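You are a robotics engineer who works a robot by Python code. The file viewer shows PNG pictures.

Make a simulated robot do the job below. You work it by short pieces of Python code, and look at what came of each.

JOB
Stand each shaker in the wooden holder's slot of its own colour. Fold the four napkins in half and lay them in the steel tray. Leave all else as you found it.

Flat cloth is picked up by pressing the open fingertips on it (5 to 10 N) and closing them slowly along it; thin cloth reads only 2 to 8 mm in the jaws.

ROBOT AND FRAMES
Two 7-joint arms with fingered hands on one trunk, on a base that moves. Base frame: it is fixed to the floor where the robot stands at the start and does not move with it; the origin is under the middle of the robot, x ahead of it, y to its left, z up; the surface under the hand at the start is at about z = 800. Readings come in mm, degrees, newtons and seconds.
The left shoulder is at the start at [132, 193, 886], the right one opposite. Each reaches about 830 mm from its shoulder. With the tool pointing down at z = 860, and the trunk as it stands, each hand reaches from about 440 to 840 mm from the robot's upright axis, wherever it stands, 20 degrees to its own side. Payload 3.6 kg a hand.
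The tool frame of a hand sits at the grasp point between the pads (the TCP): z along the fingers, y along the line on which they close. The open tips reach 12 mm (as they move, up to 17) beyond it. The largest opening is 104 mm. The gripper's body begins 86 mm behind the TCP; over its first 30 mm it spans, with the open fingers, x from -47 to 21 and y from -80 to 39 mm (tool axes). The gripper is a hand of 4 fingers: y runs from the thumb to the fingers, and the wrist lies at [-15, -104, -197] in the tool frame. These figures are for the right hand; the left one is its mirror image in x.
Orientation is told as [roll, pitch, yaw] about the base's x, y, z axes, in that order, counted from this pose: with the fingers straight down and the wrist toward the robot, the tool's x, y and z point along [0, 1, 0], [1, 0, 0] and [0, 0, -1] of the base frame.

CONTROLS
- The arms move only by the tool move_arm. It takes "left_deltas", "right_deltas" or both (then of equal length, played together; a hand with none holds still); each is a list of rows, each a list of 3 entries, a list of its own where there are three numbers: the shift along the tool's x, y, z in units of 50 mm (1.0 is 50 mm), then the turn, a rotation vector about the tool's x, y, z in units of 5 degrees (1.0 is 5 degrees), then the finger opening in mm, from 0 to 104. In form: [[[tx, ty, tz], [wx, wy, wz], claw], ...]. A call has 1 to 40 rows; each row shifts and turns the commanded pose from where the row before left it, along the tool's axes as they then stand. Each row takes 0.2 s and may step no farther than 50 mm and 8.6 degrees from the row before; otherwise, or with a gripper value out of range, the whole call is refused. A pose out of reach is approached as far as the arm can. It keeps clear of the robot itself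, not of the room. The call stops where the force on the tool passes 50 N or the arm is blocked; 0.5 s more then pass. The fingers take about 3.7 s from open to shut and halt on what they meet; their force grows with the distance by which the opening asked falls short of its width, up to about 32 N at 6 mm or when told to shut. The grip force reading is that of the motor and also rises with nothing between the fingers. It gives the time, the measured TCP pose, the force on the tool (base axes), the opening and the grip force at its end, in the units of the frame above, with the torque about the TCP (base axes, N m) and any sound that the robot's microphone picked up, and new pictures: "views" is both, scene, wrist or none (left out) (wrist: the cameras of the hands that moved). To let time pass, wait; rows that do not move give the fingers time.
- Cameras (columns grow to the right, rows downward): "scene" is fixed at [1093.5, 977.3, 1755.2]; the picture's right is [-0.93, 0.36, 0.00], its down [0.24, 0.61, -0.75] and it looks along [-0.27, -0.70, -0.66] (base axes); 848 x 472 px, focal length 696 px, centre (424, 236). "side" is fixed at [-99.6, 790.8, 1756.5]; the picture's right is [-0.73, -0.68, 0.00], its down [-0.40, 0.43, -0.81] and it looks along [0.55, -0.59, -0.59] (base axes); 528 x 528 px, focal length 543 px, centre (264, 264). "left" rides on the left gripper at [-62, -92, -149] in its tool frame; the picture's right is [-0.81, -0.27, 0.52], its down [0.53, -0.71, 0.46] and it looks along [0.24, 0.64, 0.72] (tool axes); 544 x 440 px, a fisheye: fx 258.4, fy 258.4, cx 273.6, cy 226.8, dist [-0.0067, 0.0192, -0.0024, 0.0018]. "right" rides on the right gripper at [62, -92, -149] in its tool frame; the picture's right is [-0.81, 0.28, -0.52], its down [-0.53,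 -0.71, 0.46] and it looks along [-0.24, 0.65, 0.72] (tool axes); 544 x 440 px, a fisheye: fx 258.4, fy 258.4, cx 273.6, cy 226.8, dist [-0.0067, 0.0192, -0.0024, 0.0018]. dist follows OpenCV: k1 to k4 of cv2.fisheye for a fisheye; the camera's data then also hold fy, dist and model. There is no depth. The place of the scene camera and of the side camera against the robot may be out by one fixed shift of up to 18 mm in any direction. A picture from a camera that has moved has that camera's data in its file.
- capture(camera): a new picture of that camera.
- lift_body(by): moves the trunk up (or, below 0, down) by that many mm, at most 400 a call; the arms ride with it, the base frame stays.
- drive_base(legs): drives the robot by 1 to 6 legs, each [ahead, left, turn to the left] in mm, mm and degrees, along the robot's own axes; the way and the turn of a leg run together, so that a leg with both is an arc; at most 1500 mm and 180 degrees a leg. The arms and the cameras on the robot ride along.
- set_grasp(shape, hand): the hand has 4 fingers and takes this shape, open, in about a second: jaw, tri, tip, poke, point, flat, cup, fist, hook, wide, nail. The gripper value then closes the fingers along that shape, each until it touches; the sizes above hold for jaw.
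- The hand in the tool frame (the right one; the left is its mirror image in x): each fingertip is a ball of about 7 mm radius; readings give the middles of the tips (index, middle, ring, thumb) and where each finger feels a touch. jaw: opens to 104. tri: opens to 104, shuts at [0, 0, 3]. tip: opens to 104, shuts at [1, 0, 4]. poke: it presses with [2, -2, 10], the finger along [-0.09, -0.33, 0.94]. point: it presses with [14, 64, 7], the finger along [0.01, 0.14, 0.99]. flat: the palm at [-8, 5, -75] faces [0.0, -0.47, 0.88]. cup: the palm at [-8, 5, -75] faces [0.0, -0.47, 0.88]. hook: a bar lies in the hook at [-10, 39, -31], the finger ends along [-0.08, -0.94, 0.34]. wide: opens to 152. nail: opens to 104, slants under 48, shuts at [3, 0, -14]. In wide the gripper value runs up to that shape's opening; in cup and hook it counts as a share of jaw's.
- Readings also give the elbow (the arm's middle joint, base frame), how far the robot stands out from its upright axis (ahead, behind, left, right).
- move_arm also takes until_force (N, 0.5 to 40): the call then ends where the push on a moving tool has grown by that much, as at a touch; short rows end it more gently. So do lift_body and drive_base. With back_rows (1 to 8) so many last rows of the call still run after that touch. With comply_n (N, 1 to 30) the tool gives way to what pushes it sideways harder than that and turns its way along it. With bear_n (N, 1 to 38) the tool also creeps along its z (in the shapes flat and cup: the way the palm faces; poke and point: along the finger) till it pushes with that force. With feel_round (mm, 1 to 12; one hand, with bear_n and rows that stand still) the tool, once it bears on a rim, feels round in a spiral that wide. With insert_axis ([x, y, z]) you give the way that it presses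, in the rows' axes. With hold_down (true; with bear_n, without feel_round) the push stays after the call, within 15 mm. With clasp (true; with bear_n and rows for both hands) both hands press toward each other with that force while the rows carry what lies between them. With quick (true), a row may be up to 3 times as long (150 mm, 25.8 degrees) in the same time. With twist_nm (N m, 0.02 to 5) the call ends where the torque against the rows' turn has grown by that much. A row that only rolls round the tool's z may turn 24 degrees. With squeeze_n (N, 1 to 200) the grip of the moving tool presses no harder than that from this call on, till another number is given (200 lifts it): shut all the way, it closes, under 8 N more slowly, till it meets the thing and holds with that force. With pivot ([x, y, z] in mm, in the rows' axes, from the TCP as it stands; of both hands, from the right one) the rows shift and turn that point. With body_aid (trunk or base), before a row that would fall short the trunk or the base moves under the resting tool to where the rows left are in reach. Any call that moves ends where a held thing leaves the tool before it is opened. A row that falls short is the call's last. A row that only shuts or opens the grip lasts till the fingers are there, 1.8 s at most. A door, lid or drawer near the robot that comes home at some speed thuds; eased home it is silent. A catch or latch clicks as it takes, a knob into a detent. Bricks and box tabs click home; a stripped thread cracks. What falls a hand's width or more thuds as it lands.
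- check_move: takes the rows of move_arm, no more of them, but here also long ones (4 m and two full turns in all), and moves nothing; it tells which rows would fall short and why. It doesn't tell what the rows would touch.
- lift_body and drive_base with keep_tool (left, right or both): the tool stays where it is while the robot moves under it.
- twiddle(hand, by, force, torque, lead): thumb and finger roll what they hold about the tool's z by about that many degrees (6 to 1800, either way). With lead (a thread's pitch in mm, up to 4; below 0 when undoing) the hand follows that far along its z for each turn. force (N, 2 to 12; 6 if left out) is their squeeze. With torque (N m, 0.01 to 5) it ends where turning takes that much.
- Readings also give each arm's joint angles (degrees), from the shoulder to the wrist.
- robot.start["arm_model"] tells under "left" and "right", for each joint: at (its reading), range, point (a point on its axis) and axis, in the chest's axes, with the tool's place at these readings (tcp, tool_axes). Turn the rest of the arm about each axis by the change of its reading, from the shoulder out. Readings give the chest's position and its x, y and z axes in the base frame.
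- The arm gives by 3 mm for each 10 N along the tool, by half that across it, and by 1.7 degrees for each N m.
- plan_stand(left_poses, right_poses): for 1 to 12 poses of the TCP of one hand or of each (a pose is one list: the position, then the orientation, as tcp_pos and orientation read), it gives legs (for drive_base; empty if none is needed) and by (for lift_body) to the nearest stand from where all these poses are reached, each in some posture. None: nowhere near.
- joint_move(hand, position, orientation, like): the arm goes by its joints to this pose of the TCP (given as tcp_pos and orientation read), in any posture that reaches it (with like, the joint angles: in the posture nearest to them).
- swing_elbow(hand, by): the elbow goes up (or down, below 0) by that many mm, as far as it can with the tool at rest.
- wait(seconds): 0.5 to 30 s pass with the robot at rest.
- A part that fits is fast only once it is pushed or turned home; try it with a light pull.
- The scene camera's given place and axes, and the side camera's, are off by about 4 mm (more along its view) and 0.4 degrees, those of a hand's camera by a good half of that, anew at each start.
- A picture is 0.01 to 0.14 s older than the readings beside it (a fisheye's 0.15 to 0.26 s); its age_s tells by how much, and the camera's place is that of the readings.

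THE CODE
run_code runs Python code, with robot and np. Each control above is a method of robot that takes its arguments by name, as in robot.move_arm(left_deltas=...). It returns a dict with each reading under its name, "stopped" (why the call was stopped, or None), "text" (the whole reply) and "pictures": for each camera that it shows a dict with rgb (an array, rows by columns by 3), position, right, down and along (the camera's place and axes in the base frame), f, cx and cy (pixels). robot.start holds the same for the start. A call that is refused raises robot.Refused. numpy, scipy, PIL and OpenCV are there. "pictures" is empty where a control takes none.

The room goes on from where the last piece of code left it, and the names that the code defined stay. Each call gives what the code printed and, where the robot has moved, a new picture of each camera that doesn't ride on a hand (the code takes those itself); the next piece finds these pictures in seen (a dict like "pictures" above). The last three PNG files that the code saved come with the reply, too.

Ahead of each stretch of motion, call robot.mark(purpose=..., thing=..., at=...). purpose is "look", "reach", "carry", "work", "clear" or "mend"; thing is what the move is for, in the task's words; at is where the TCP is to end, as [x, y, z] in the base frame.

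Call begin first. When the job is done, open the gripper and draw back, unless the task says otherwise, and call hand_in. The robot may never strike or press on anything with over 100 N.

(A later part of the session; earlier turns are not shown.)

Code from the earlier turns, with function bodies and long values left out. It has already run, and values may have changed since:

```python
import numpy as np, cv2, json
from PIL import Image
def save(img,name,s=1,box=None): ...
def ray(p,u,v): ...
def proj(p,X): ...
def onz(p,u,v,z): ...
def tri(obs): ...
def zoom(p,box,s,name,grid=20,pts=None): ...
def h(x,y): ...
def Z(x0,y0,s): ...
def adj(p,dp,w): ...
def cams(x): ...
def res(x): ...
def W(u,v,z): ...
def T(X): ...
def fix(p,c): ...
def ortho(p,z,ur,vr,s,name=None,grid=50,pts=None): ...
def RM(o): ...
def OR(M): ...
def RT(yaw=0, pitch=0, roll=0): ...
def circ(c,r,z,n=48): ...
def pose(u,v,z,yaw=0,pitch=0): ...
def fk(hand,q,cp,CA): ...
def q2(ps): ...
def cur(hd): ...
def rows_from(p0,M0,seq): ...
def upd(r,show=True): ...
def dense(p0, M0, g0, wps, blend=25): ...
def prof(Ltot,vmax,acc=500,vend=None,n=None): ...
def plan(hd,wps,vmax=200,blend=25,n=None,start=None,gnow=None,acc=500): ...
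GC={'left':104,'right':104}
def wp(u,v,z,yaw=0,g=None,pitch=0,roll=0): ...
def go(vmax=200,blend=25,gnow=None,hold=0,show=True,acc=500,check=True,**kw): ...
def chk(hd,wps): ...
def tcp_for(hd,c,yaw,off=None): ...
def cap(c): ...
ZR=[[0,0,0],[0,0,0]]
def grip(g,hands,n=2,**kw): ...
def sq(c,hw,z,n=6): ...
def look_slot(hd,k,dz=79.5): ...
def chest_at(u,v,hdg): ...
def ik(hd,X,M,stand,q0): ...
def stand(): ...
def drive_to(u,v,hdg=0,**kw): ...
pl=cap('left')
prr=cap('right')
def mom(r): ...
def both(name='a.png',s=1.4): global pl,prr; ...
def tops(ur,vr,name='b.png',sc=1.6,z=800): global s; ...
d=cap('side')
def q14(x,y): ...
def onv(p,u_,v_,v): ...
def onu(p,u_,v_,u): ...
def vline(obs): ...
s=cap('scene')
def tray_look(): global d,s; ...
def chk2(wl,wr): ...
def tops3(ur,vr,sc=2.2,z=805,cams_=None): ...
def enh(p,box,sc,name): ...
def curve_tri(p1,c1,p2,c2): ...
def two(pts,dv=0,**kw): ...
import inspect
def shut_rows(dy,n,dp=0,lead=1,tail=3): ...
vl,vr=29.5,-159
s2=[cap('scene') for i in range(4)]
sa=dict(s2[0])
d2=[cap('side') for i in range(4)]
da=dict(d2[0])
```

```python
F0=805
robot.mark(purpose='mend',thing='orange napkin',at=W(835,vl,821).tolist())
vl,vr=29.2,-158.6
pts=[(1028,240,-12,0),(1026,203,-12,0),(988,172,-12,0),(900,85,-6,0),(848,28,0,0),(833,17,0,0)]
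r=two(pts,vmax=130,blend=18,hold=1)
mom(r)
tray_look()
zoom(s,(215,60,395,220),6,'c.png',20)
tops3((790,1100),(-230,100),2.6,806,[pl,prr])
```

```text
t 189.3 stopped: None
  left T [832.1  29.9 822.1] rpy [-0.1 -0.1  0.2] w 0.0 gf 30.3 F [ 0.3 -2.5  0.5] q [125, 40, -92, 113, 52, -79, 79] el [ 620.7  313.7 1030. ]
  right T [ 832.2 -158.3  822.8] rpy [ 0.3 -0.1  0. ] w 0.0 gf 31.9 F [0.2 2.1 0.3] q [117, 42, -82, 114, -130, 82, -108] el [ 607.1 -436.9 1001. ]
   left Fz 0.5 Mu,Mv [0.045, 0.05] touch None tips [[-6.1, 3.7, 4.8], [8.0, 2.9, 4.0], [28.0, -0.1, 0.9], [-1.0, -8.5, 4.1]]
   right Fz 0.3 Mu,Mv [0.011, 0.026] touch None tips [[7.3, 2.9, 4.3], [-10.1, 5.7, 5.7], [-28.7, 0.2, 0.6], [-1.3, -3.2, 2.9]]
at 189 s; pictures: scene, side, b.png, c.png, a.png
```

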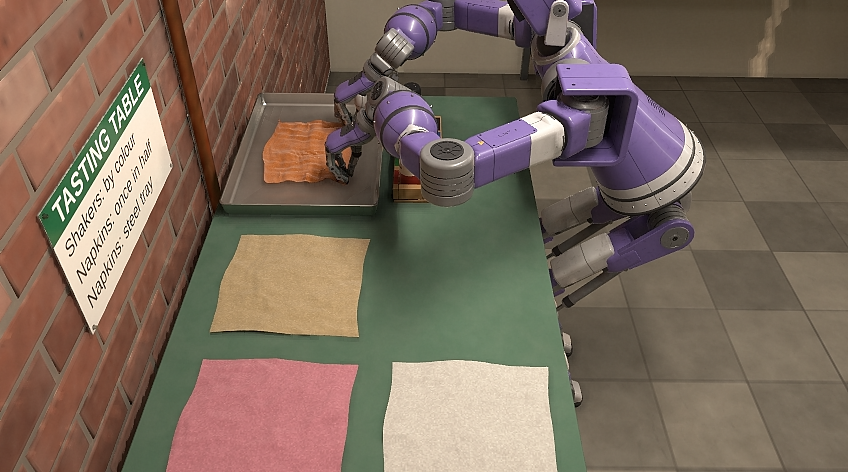

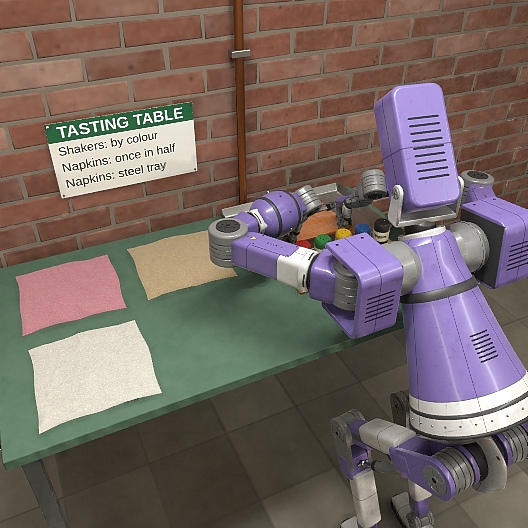

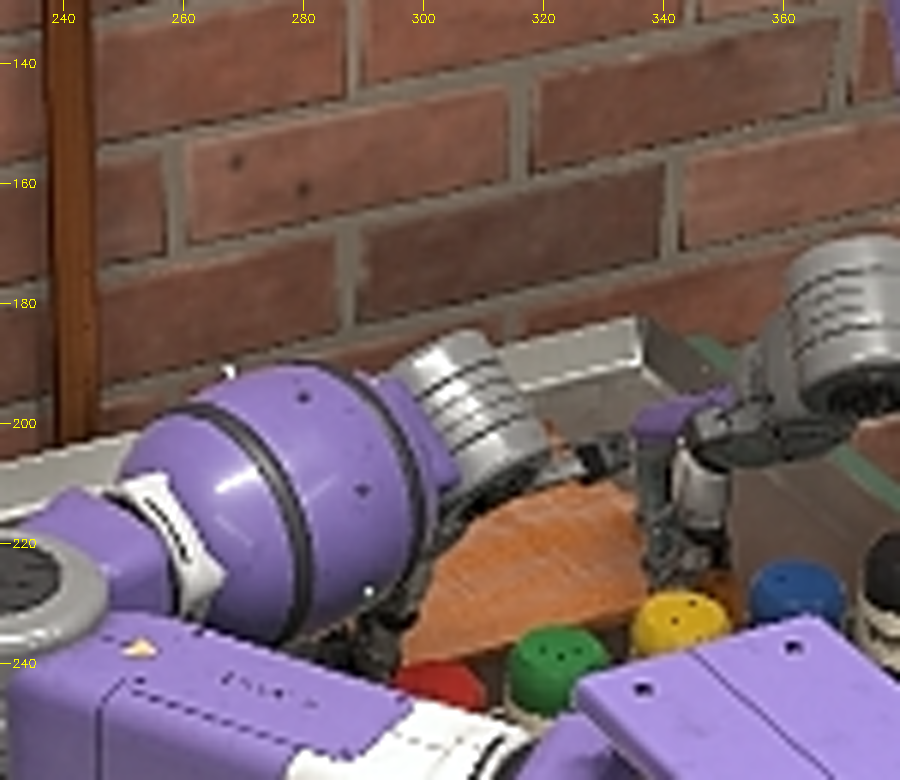

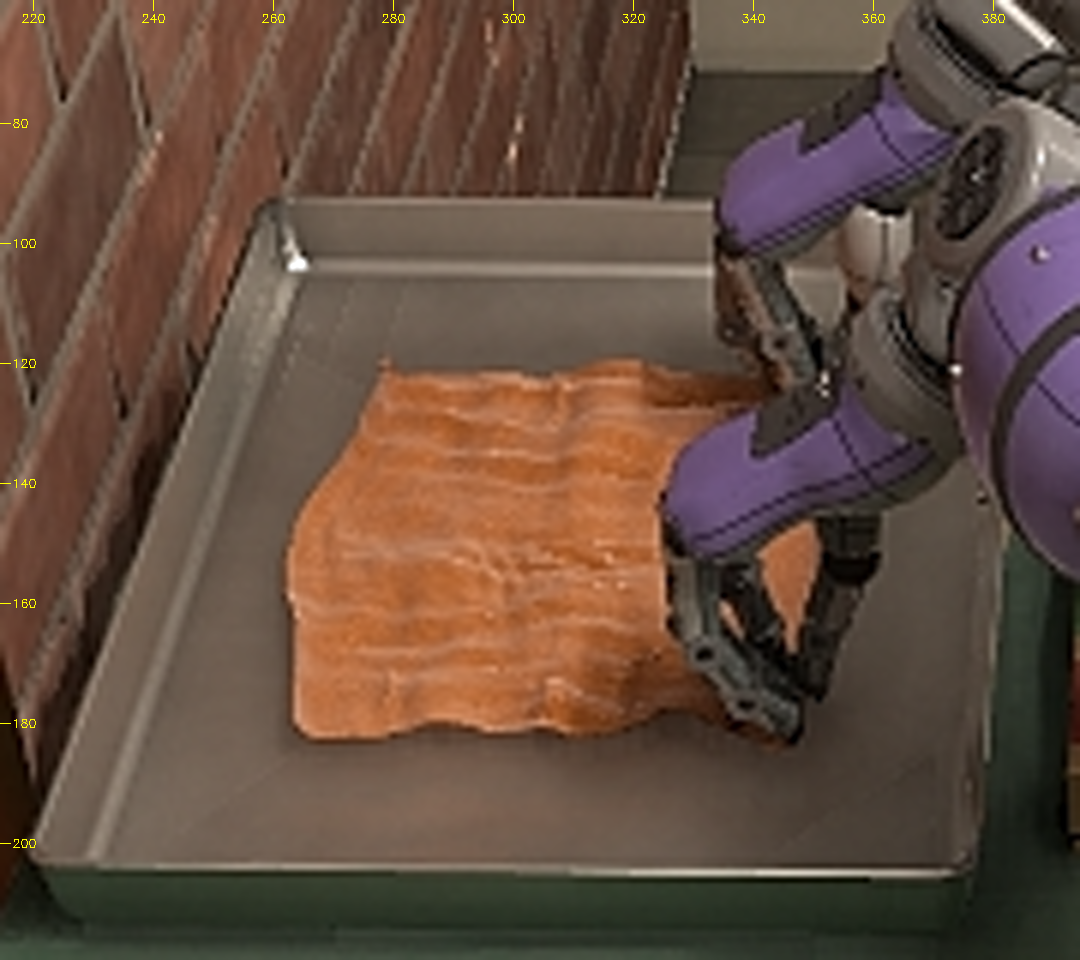

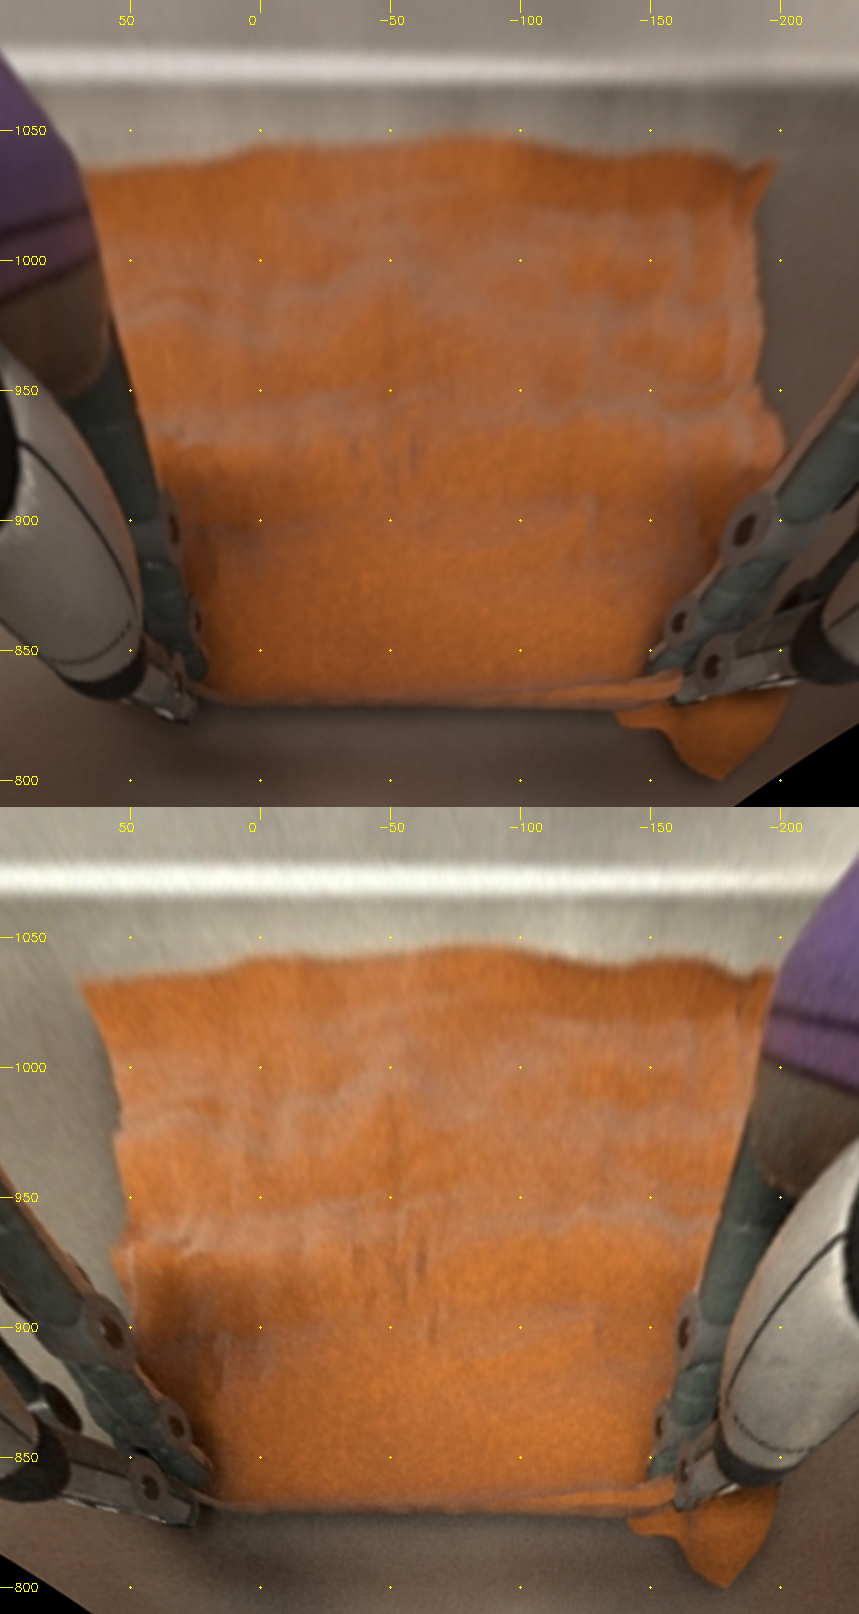

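```python
robot.mark(purpose='mend',thing='orange napkin',at=W(925,vl,865).tolist())
vl,vr=29.5,-160
r=grip(16,['left','right'],1)
r=two([(832,45,0,26),(870,66,0,36),(925,60,0,36)],vmax=130,blend=18,hold=1)
tray_look()
zoom(s,(235,100,375,200),8,'c.png',20)
tops3((770,1080),(-230,100),2.6,806,[pl,prr])
```

```text
t 190.6 stopped: None
  left T [832.4  30.3 822.1] rpy [-0.1  0.   0.2] w 14.6 gf 0.0 F [ 0.3 -0.6  0.4] q [125, 40, -92, 113, 52, -79, 78] el [ 620.7  313.7 1030. ]
  right T [ 832.5 -158.9  822.7] rpy [0.2 0.  0. ] w 16.7 gf 0.1 F [-0.   0.3  0.1] q [118, 42, -82, 114, -130, 82, -108] el [ 607.1 -437.  1002. ]
t 192.5 stopped: None
  left T [925.4  28.6 864.7] rpy [ 0.2  0.1 -0.1] w 33.6 gf 0.0 F [ 0.3 -0.3  0.2] q [128, 31, -88, 88, 60, -74, 62] el [ 643.5  271.1 1046. ]
  right T [ 925.3 -159.6  865.2] rpy [-0.2  0.2  0. ] w 35.0 gf 0.1 F [-0.2  0.2  0.1] q [122, 33, -80, 89, -124, 77, -123] el [ 636.4 -393.5 1023. ]
at 193 s; pictures: scene, side, b.png, c.png, a.png
```

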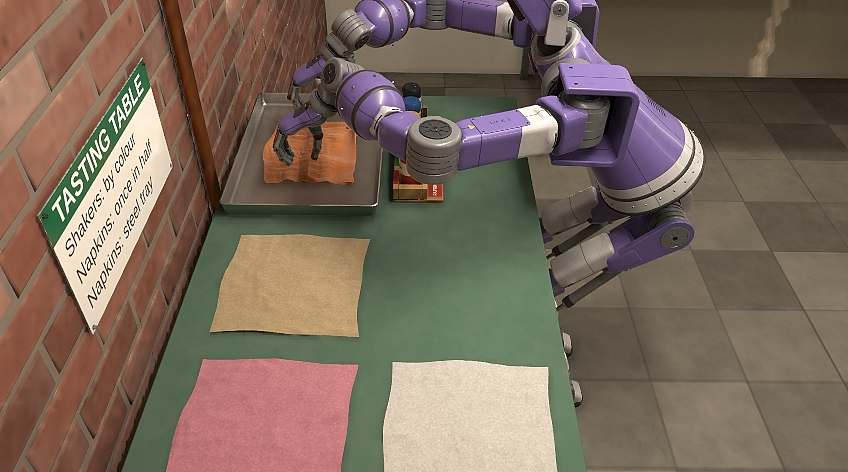

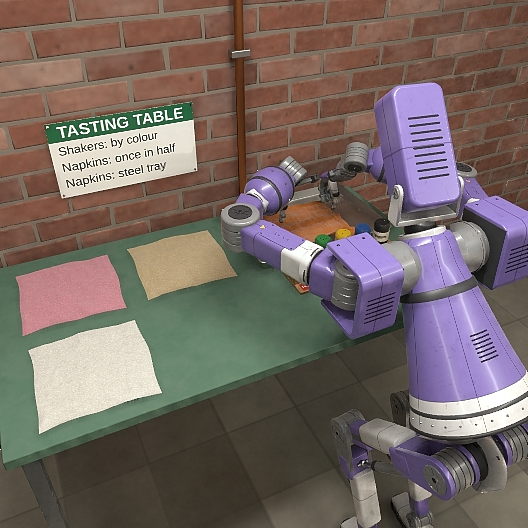

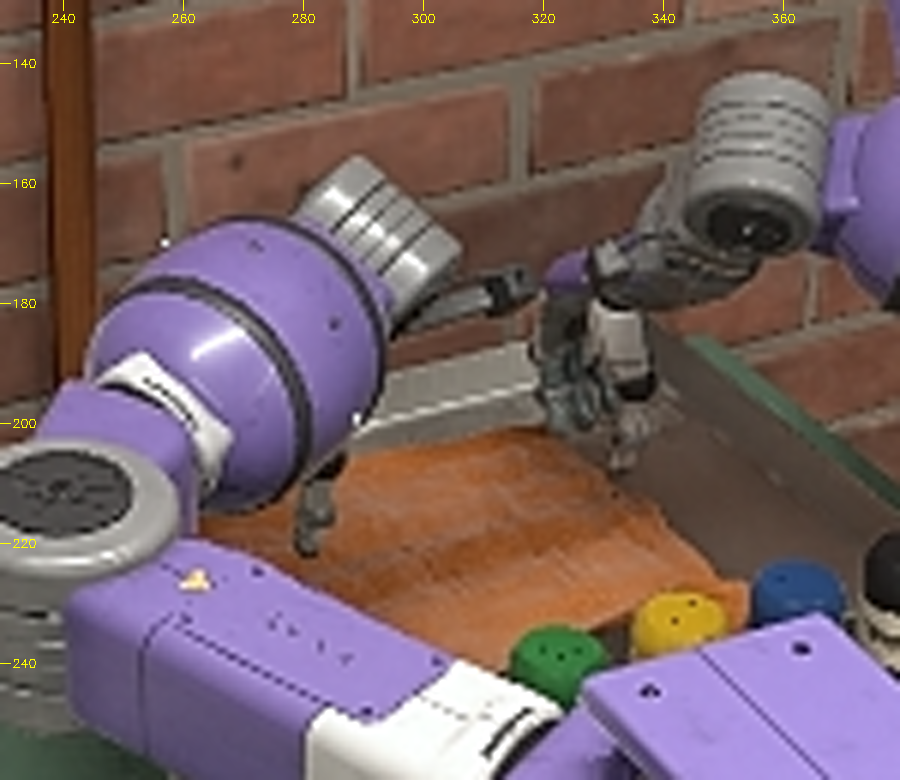

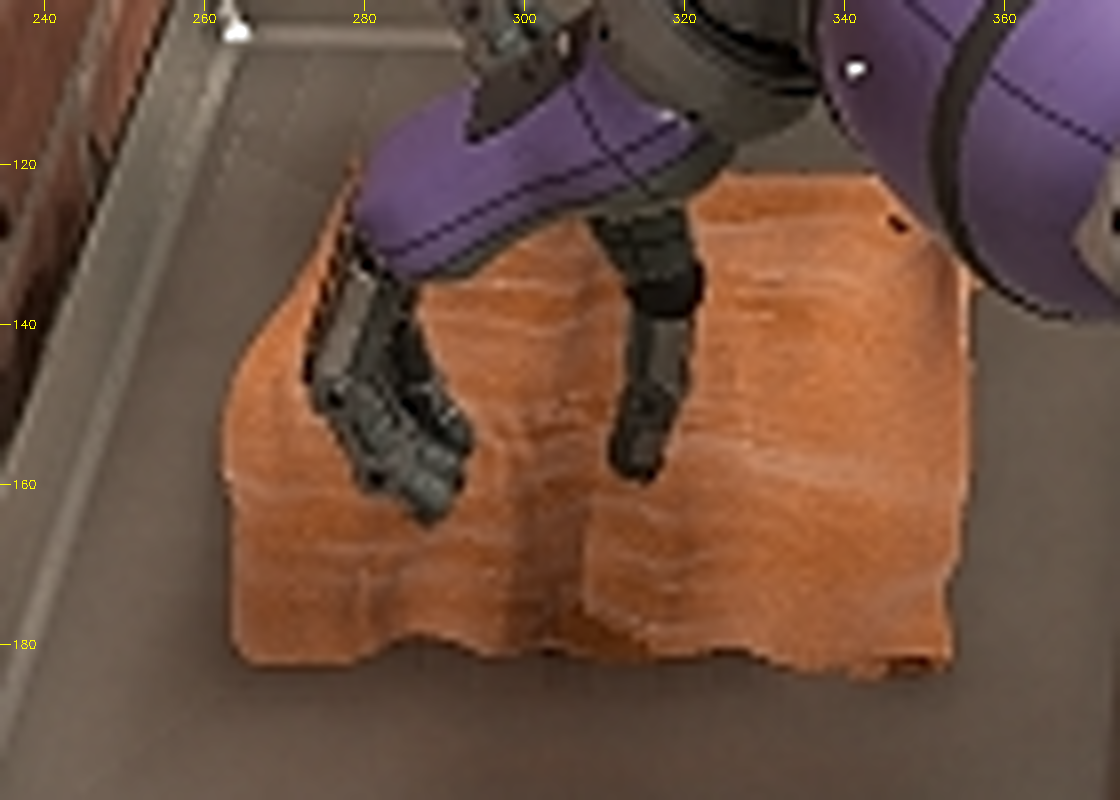

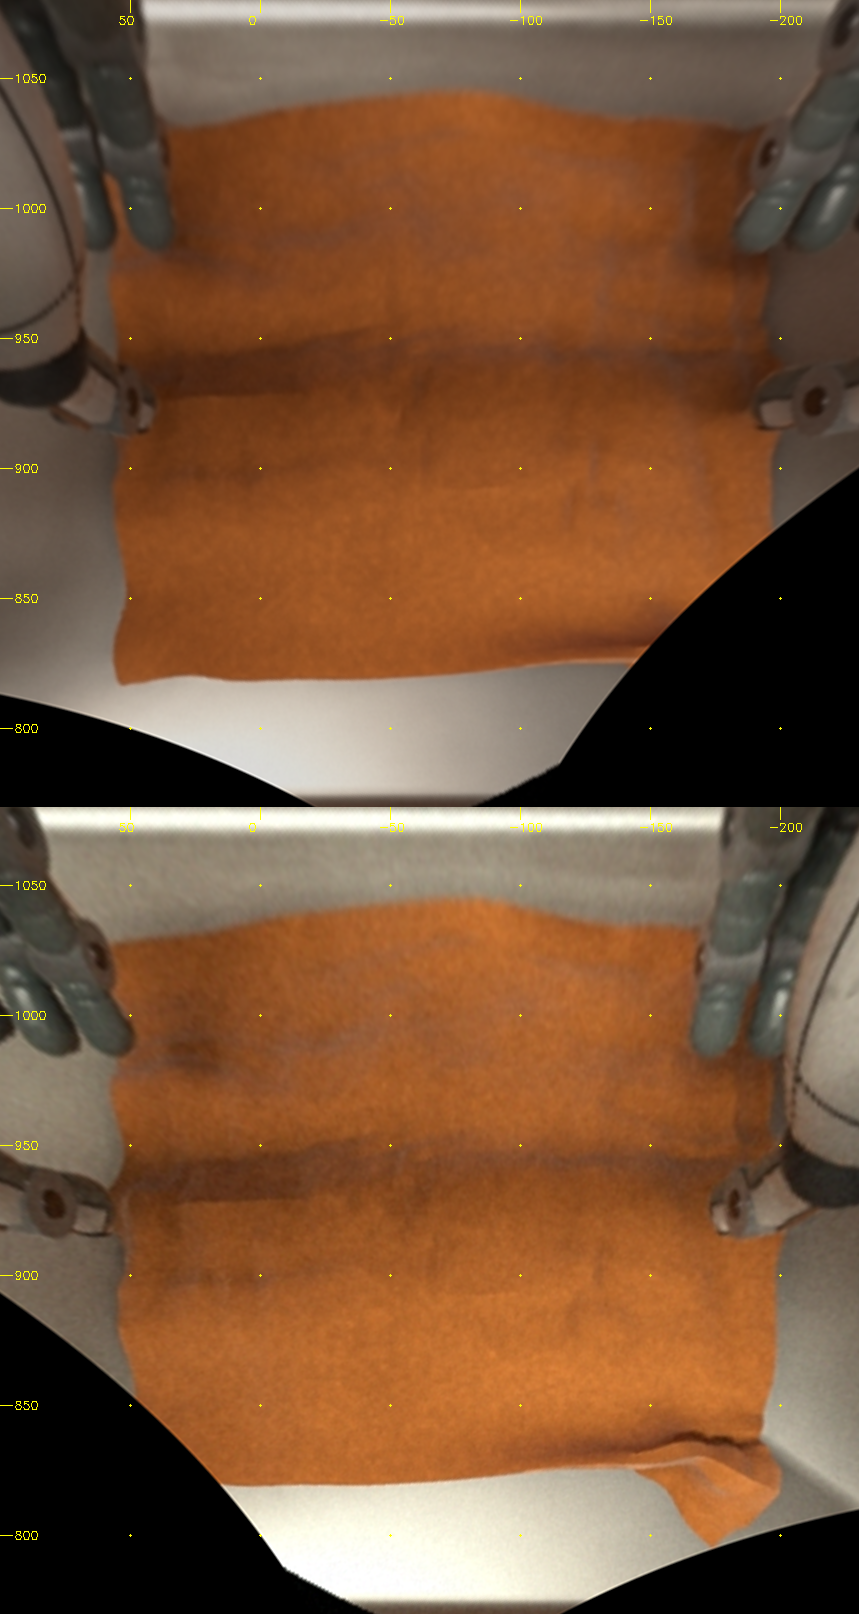

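```python
robot.mark(purpose='mend',thing='orange napkin',at=W(909,vl,817).tolist())
vl,vr=28,-162
r=two([(910,32,-0.5,38),(908.5,14.5,-0.5,38)],vmax=110,blend=12)
r=upd(robot.move_arm(left_deltas=[ZR+[38]]*4,right_deltas=[ZR+[38]]*4,bear_n=7))
mom(r)
both()
tops3((770,1080),(-230,100),2.6,806,[pl,prr])
```

```text
t 193.7 stopped: None
  left T [908.3  28.5 819.4] rpy [ 0.2 -0.4 -0.2] w 35.3 gf 0.1 F [ 0.3 -0.6  0.5] q [124, 33, -91, 94, 54, -72, 67] el [ 638.3  281.9 1026. ]
  right T [ 907.9 -161.9  818.5] rpy [ 0.2 -0.4  0. ] w 37.0 gf 0.0 F [-0.2  0.2  0.2] q [117, 36, -82, 95, -129, 74, -118] el [ 626.6 -407.  1000. ]
t 195.0 stopped: None
  left T [908.4  28.2 816.3] rpy [ 0.1 -0.4 -0.2] w 37.2 gf 0.1 F [0.2 0.3 6.9] q [124, 32, -91, 94, 54, -71, 67] el [ 638.6  281.  1024. ]
  right T [ 907.9 -161.6  816.8] rpy [ 0.3 -0.4  0. ] w 38.2 gf 0.2 F [-0.7 -0.3  6.5] q [117, 36, -82, 95, -129, 74, -118] el [ 626.6 -407.   999. ]
   left Fz 6.9 Mu,Mv [0.091, 0.207] touch [None, None, None, [-2.8, -30.8, 12.4]] tips [[-5.5, 24.9, 4.1], [10.4, 26.3, 3.8], [27.0, 26.1, 0.8], [1.0, -26.9, 3.0]]
   right Fz 6.5 Mu,Mv [-0.038, 0.125] touch None tips [[5.7, 26.3, 4.5], [-11.1, 26.2, 4.2], [-27.9, 26.0, 0.8], [-0.5, -26.1, 2.9]]
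at 195 s; pictures: scene, side, a.png
```

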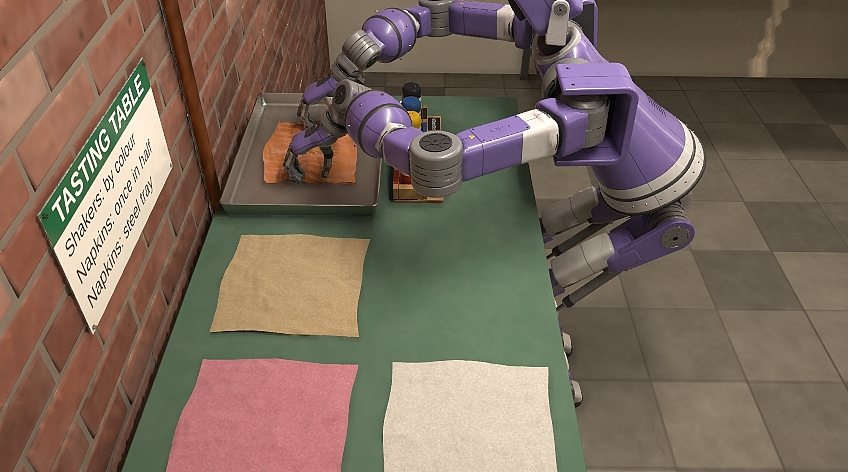

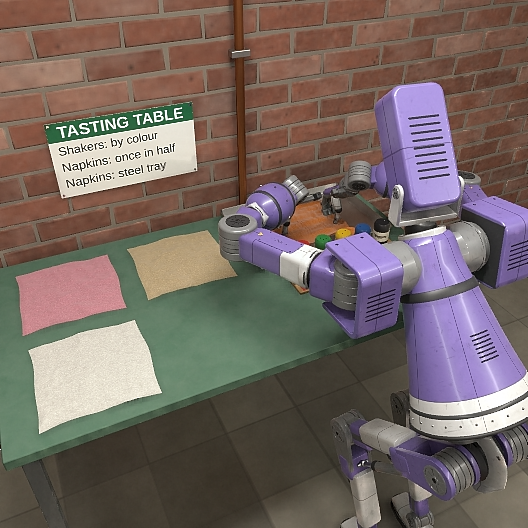

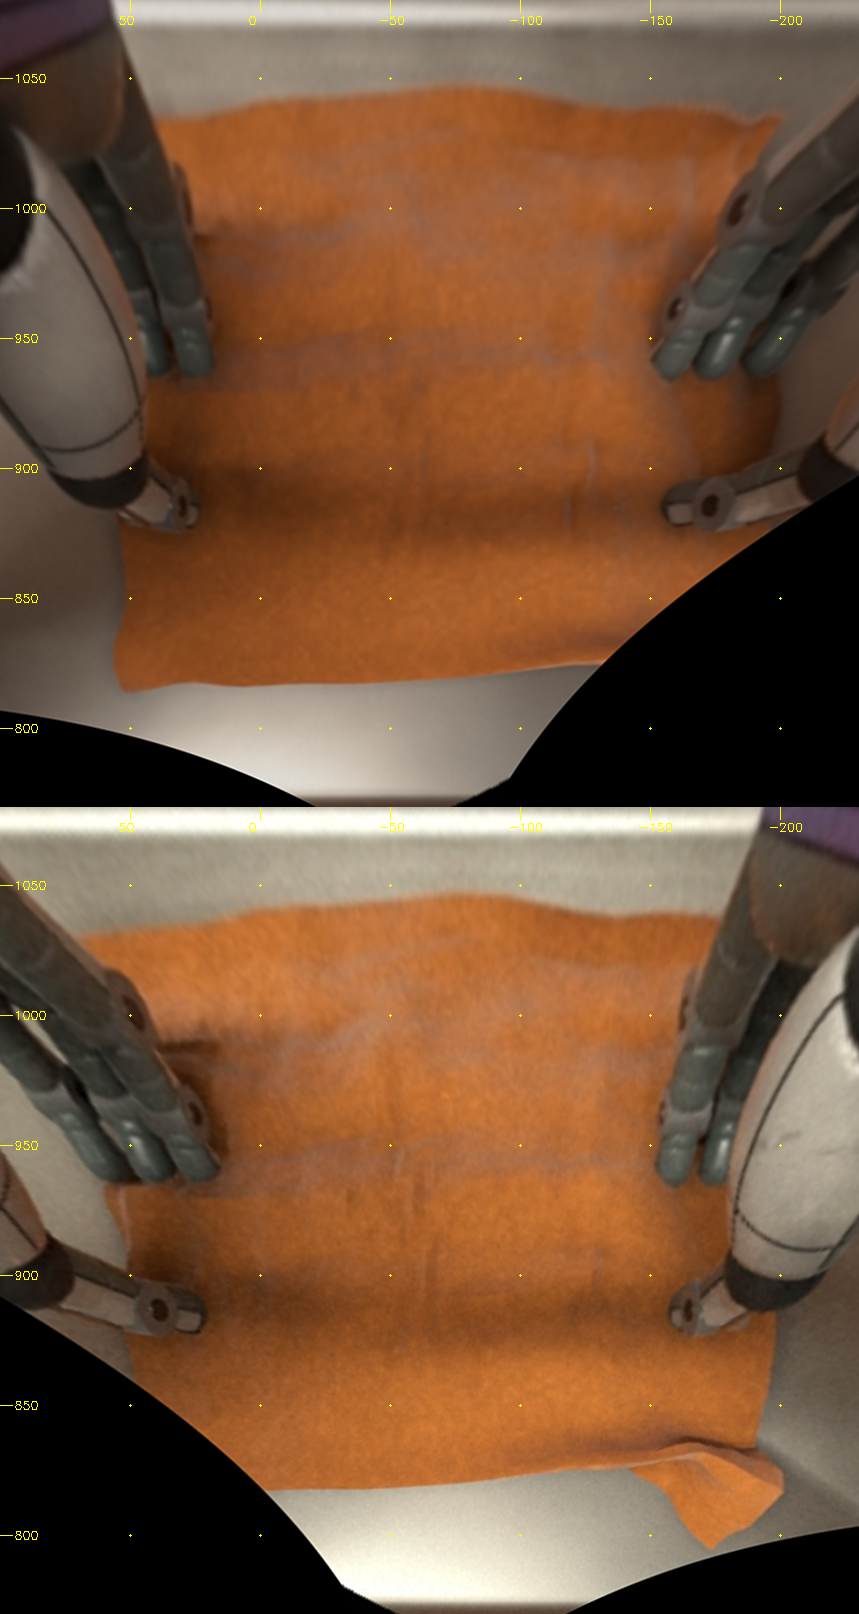

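```python
robot.mark(purpose='mend',thing='orange napkin',at=W(890,vl,817).tolist())
pre=[[[0,0,0],[0.7/5,0,0],38]]
r=upd(robot.move_arm(left_deltas=pre+shut_rows(-17.5,6,0,tail=2),right_deltas=pre+shut_rows(-17.5,6,0,tail=2),bear_n=7))
GC['left']=GC['right']=0
mom(r)
tray_look()
zoom(s,(235,100,375,200),8,'c.png',20)
tops3((770,1080),(-230,100),2.6,806,[pl,prr])
```

```text
t 199.2 stopped: None
  left T [890.8  27.7 816.4] rpy [ 0.  -0.3 -0.2] w 0.0 gf 29.7 F [ 1.3 -0.1  7.4] q [123, 34, -91, 98, 53, -73, 70] el [ 634.1  289.9 1023. ]
  right T [ 891.5 -161.5  817.5] rpy [ 0.5 -0.3  0.1] w 0.0 gf 31.8 F [1.  0.6 7.2] q [117, 38, -82, 99, -130, 76, -116] el [ 621.3 -415.4  998. ]
   left Fz 7.4 Mu,Mv [0.017, -0.015] touch None tips [[-7.9, 3.4, 4.2], [12.5, 0.4, 3.0], [27.0, -0.2, 0.1], [-3.3, -10.0, 3.5]]
   right Fz 7.2 Mu,Mv [-0.032, -0.055] touch None tips [[6.8, 4.0, 5.4], [-6.8, 3.6, 4.1], [-27.2, -0.3, 0.4], [-0.2, -6.4, 4.2]]
at 199 s; pictures: scene, side, b.png, c.png, a.png
```

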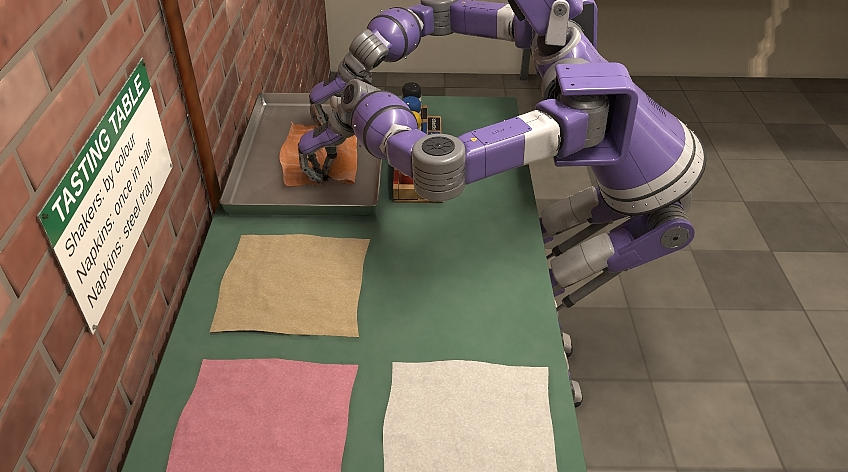

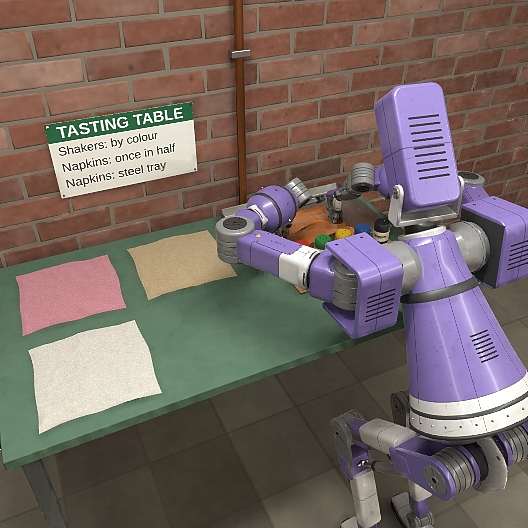

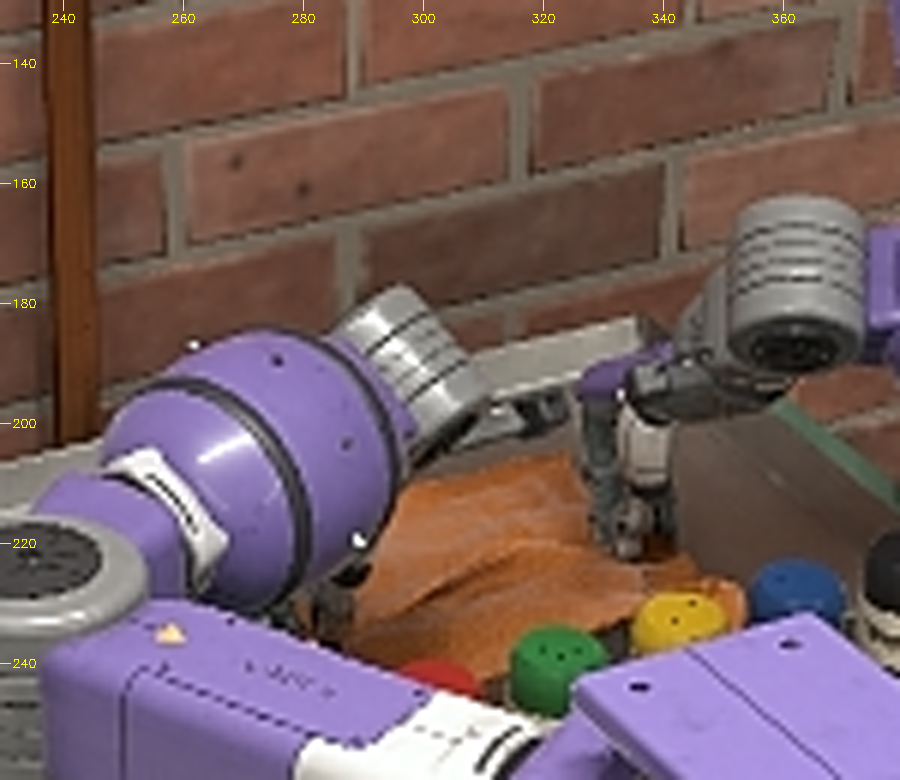

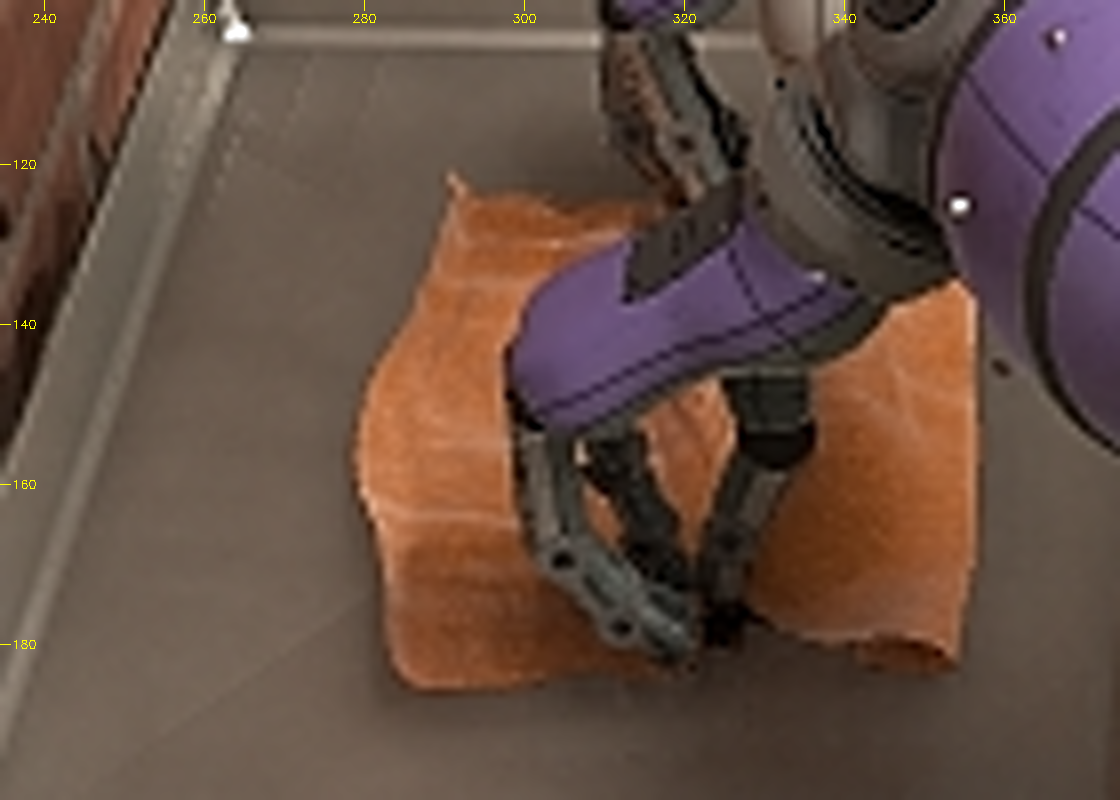

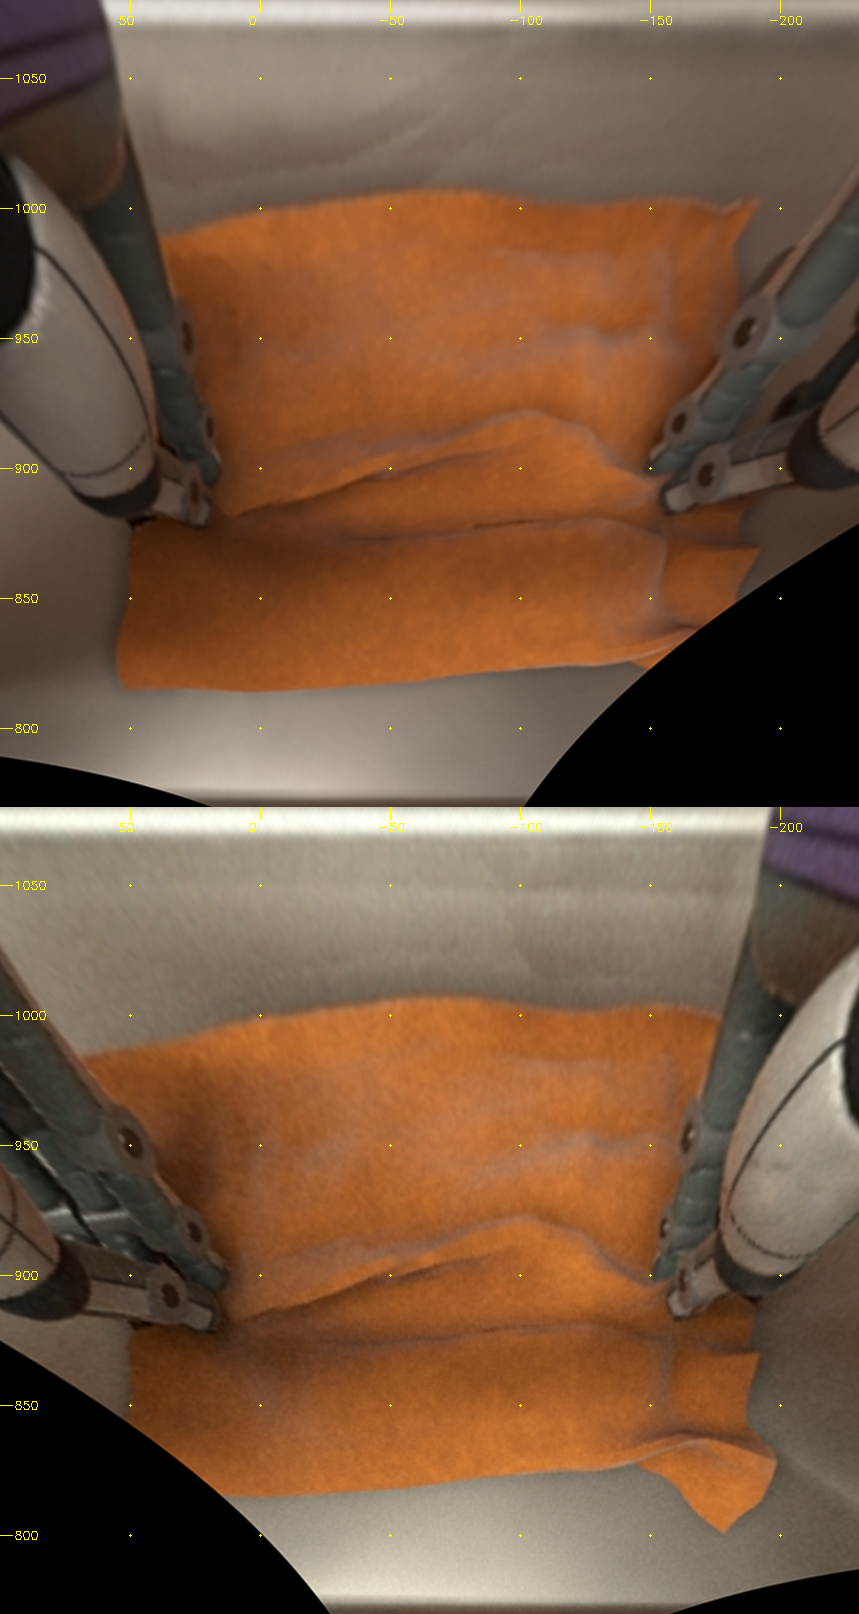

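```python
robot.mark(purpose='mend',thing='orange napkin',at=W(905,vl,975).tolist())
r=two([(891,50,0,0),(905,172,3,0)],vmax=130,blend=15,hold=2)
mom(r)
both()
def avg(nm,n=3):
    q=[cap(nm) for i in range(n)]; a=dict(q[0]); a['rgb']=np.mean([x['rgb'].astype(float) for x in q],0).astype(np.uint8); return a
s=avg('scene');d=avg('side')
zoom(s,(260,60,360,190),8,'c.png',10); zoom(d,(270,150,370,245),10,'b.png',10)
```

```text
t 201.4 stopped: None
  left T [905.5  28.6 972.2] rpy [-0.1  3.2  0.2] w 0.0 gf 29.9 F [ 0.3 -0.4  0. ] q [138, 29, -82, 85, 71, -86, 56] el [ 641.   263.7 1098. ]
  right T [ 904.6 -161.8  973.3] rpy [-0.5  3.2  0.1] w 0.0 gf 31.9 F [-0.4  0.5 -0.2] q [133, 31, -74, 86, -113, 90, -129] el [ 637.6 -385.5 1078. ]
   left Fz 0.0 Mu,Mv [0.065, 0.025] touch None tips [[-7.9, 5.4, 5.0], [10.5, -4.2, -0.1], [27.0, -0.2, 0.1], [-2.5, -4.7, 1.4]]
   right Fz -0.2 Mu,Mv [-0.073, -0.061] touch None tips [[6.8, 4.0, 5.4], [-6.8, 3.6, 4.1], [-27.2, -0.3, 0.4], [0.0, -4.5, 4.1]]
at 202 s; pictures: scene, side, a.png, c.png, b.png
```

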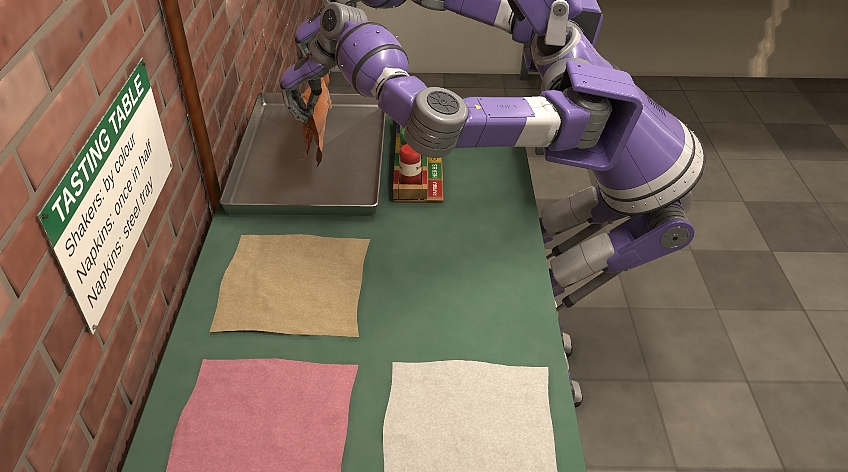

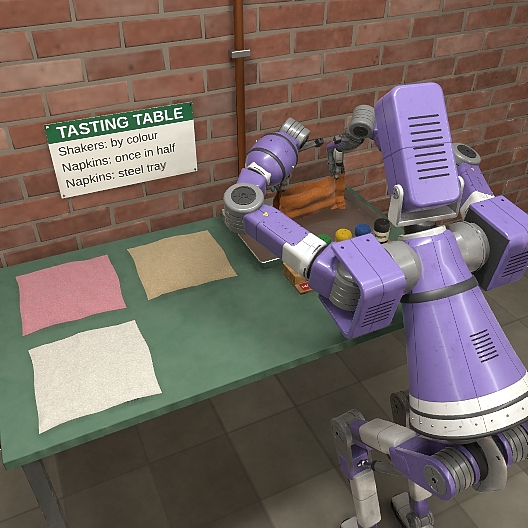

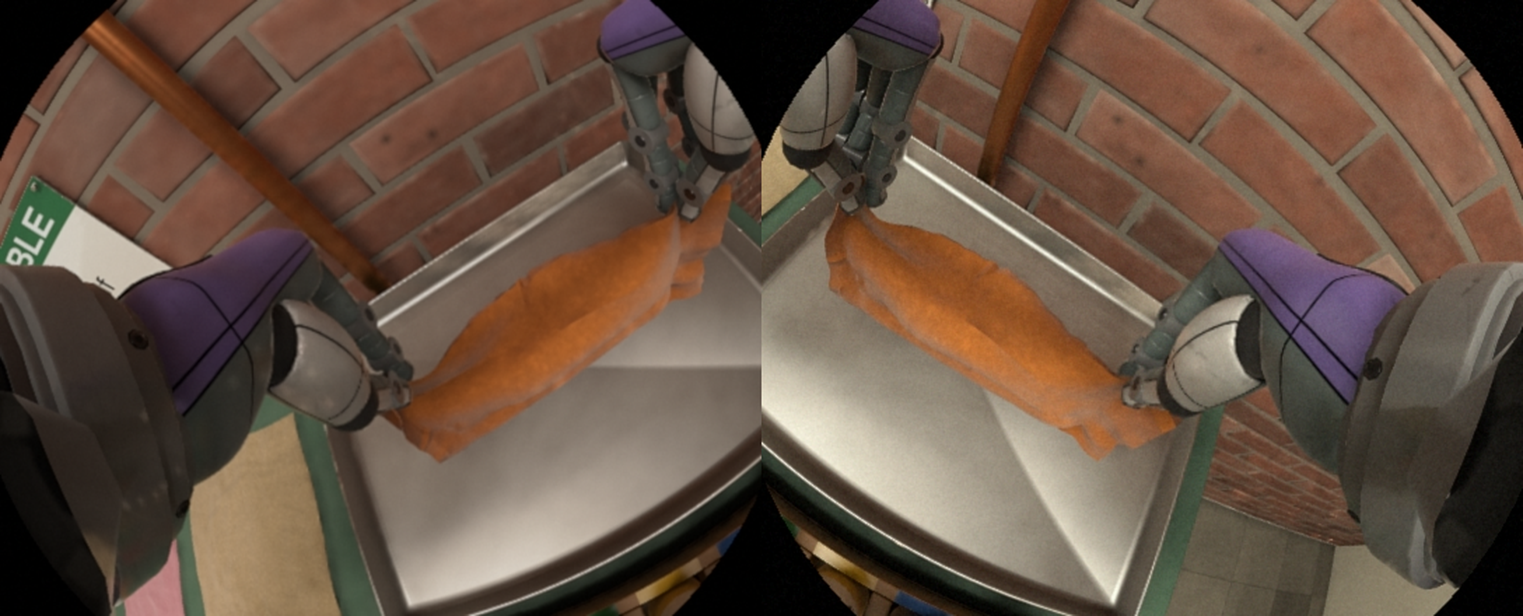

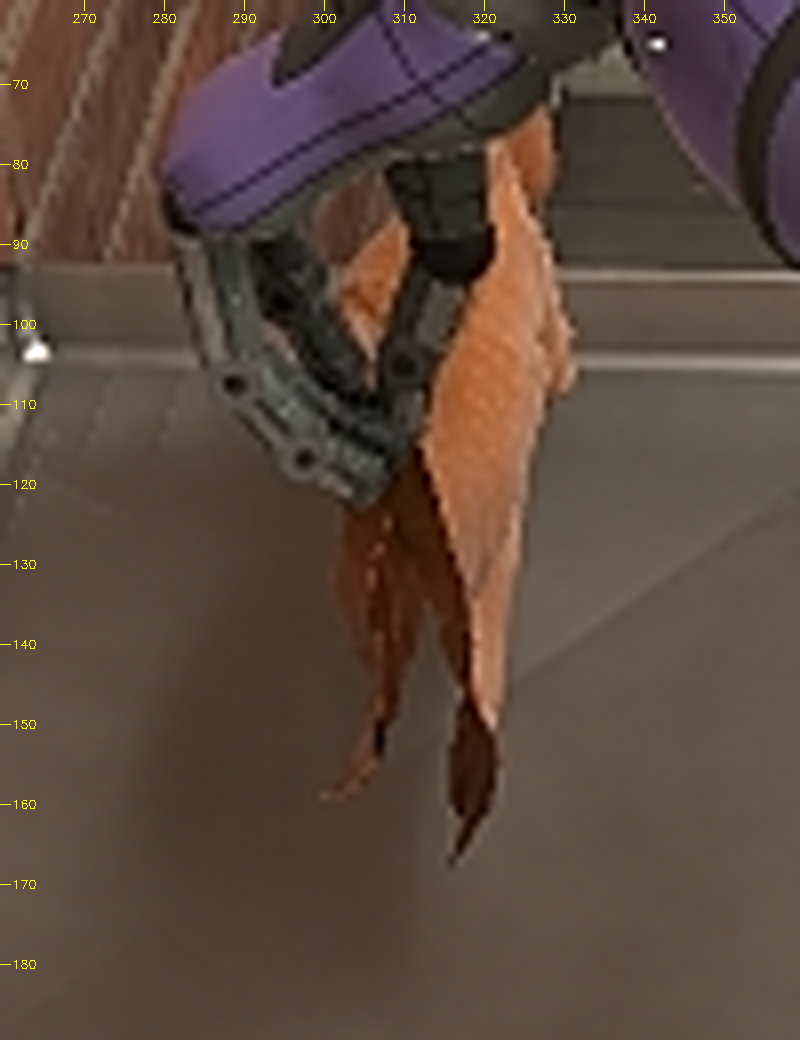

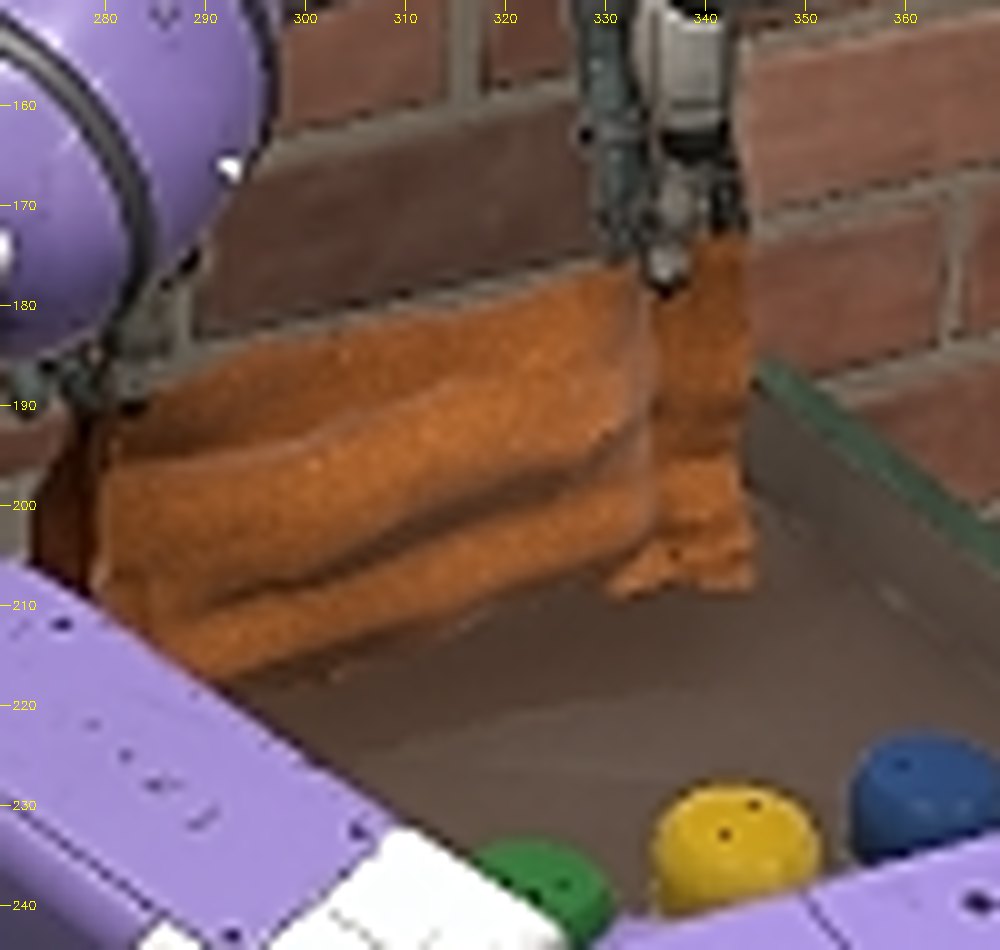

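```python
print('far corner',onv(s,299.5,159.5,62),'near corner',onv(s,315.7,168,58),'near bend',onv(s,321,151,55), 'far bend',onv(s,306.5,154,60))
print('right near',onv(d,345,208,-190),onu(d,345,208,890),onu(d,330,209,890),onu(d,310,212,890),onu(d,292,217,890))
for nm,obs in dict(L=[(pl,)+q14(441,461),(prr,)+q14(829,287)],R=[(pl,)+q14(703,292),(prr,)+q14(1098,459)],R2=[(pl,)+q14(672,299),(prr,)+q14(1068,428)]).items():
    X,e=tri(obs); print(nm,T(X),e)
zoom(pl,(260,120,544,340),4,'a.png',20); zoom(prr,(20,130,320,345),4,'b.png',20)
s=avg('scene',6); zoom(s,(290,95,340,175),14,'c.png',10)
```

```text
far corner [932.7  62.  870.5] near corner [900.4  58.  845.5] near bend [885.4  55.  888.5] far bend [916.5  60.  883.7]
right near [ 882.6 -190.   854.5] [ 890.  -195.2  849.2] [ 890.  -137.8  860.1] [890.  -64.2 868. ] [890.   -0.4 866.5]
L [882.5  47.8 875. ] [[0.1, 0.1], [0.1, -0.1]]
R [ 891.  -200.6  845.8] [[-0.5, -0.9], [-0.5, 0.9]]
R2 [ 895.3 -160.5  871.7] [[-0.4, -0.8], [-0.5, 0.8]]
at 202 s; pictures: a.png, b.png, c.png
```

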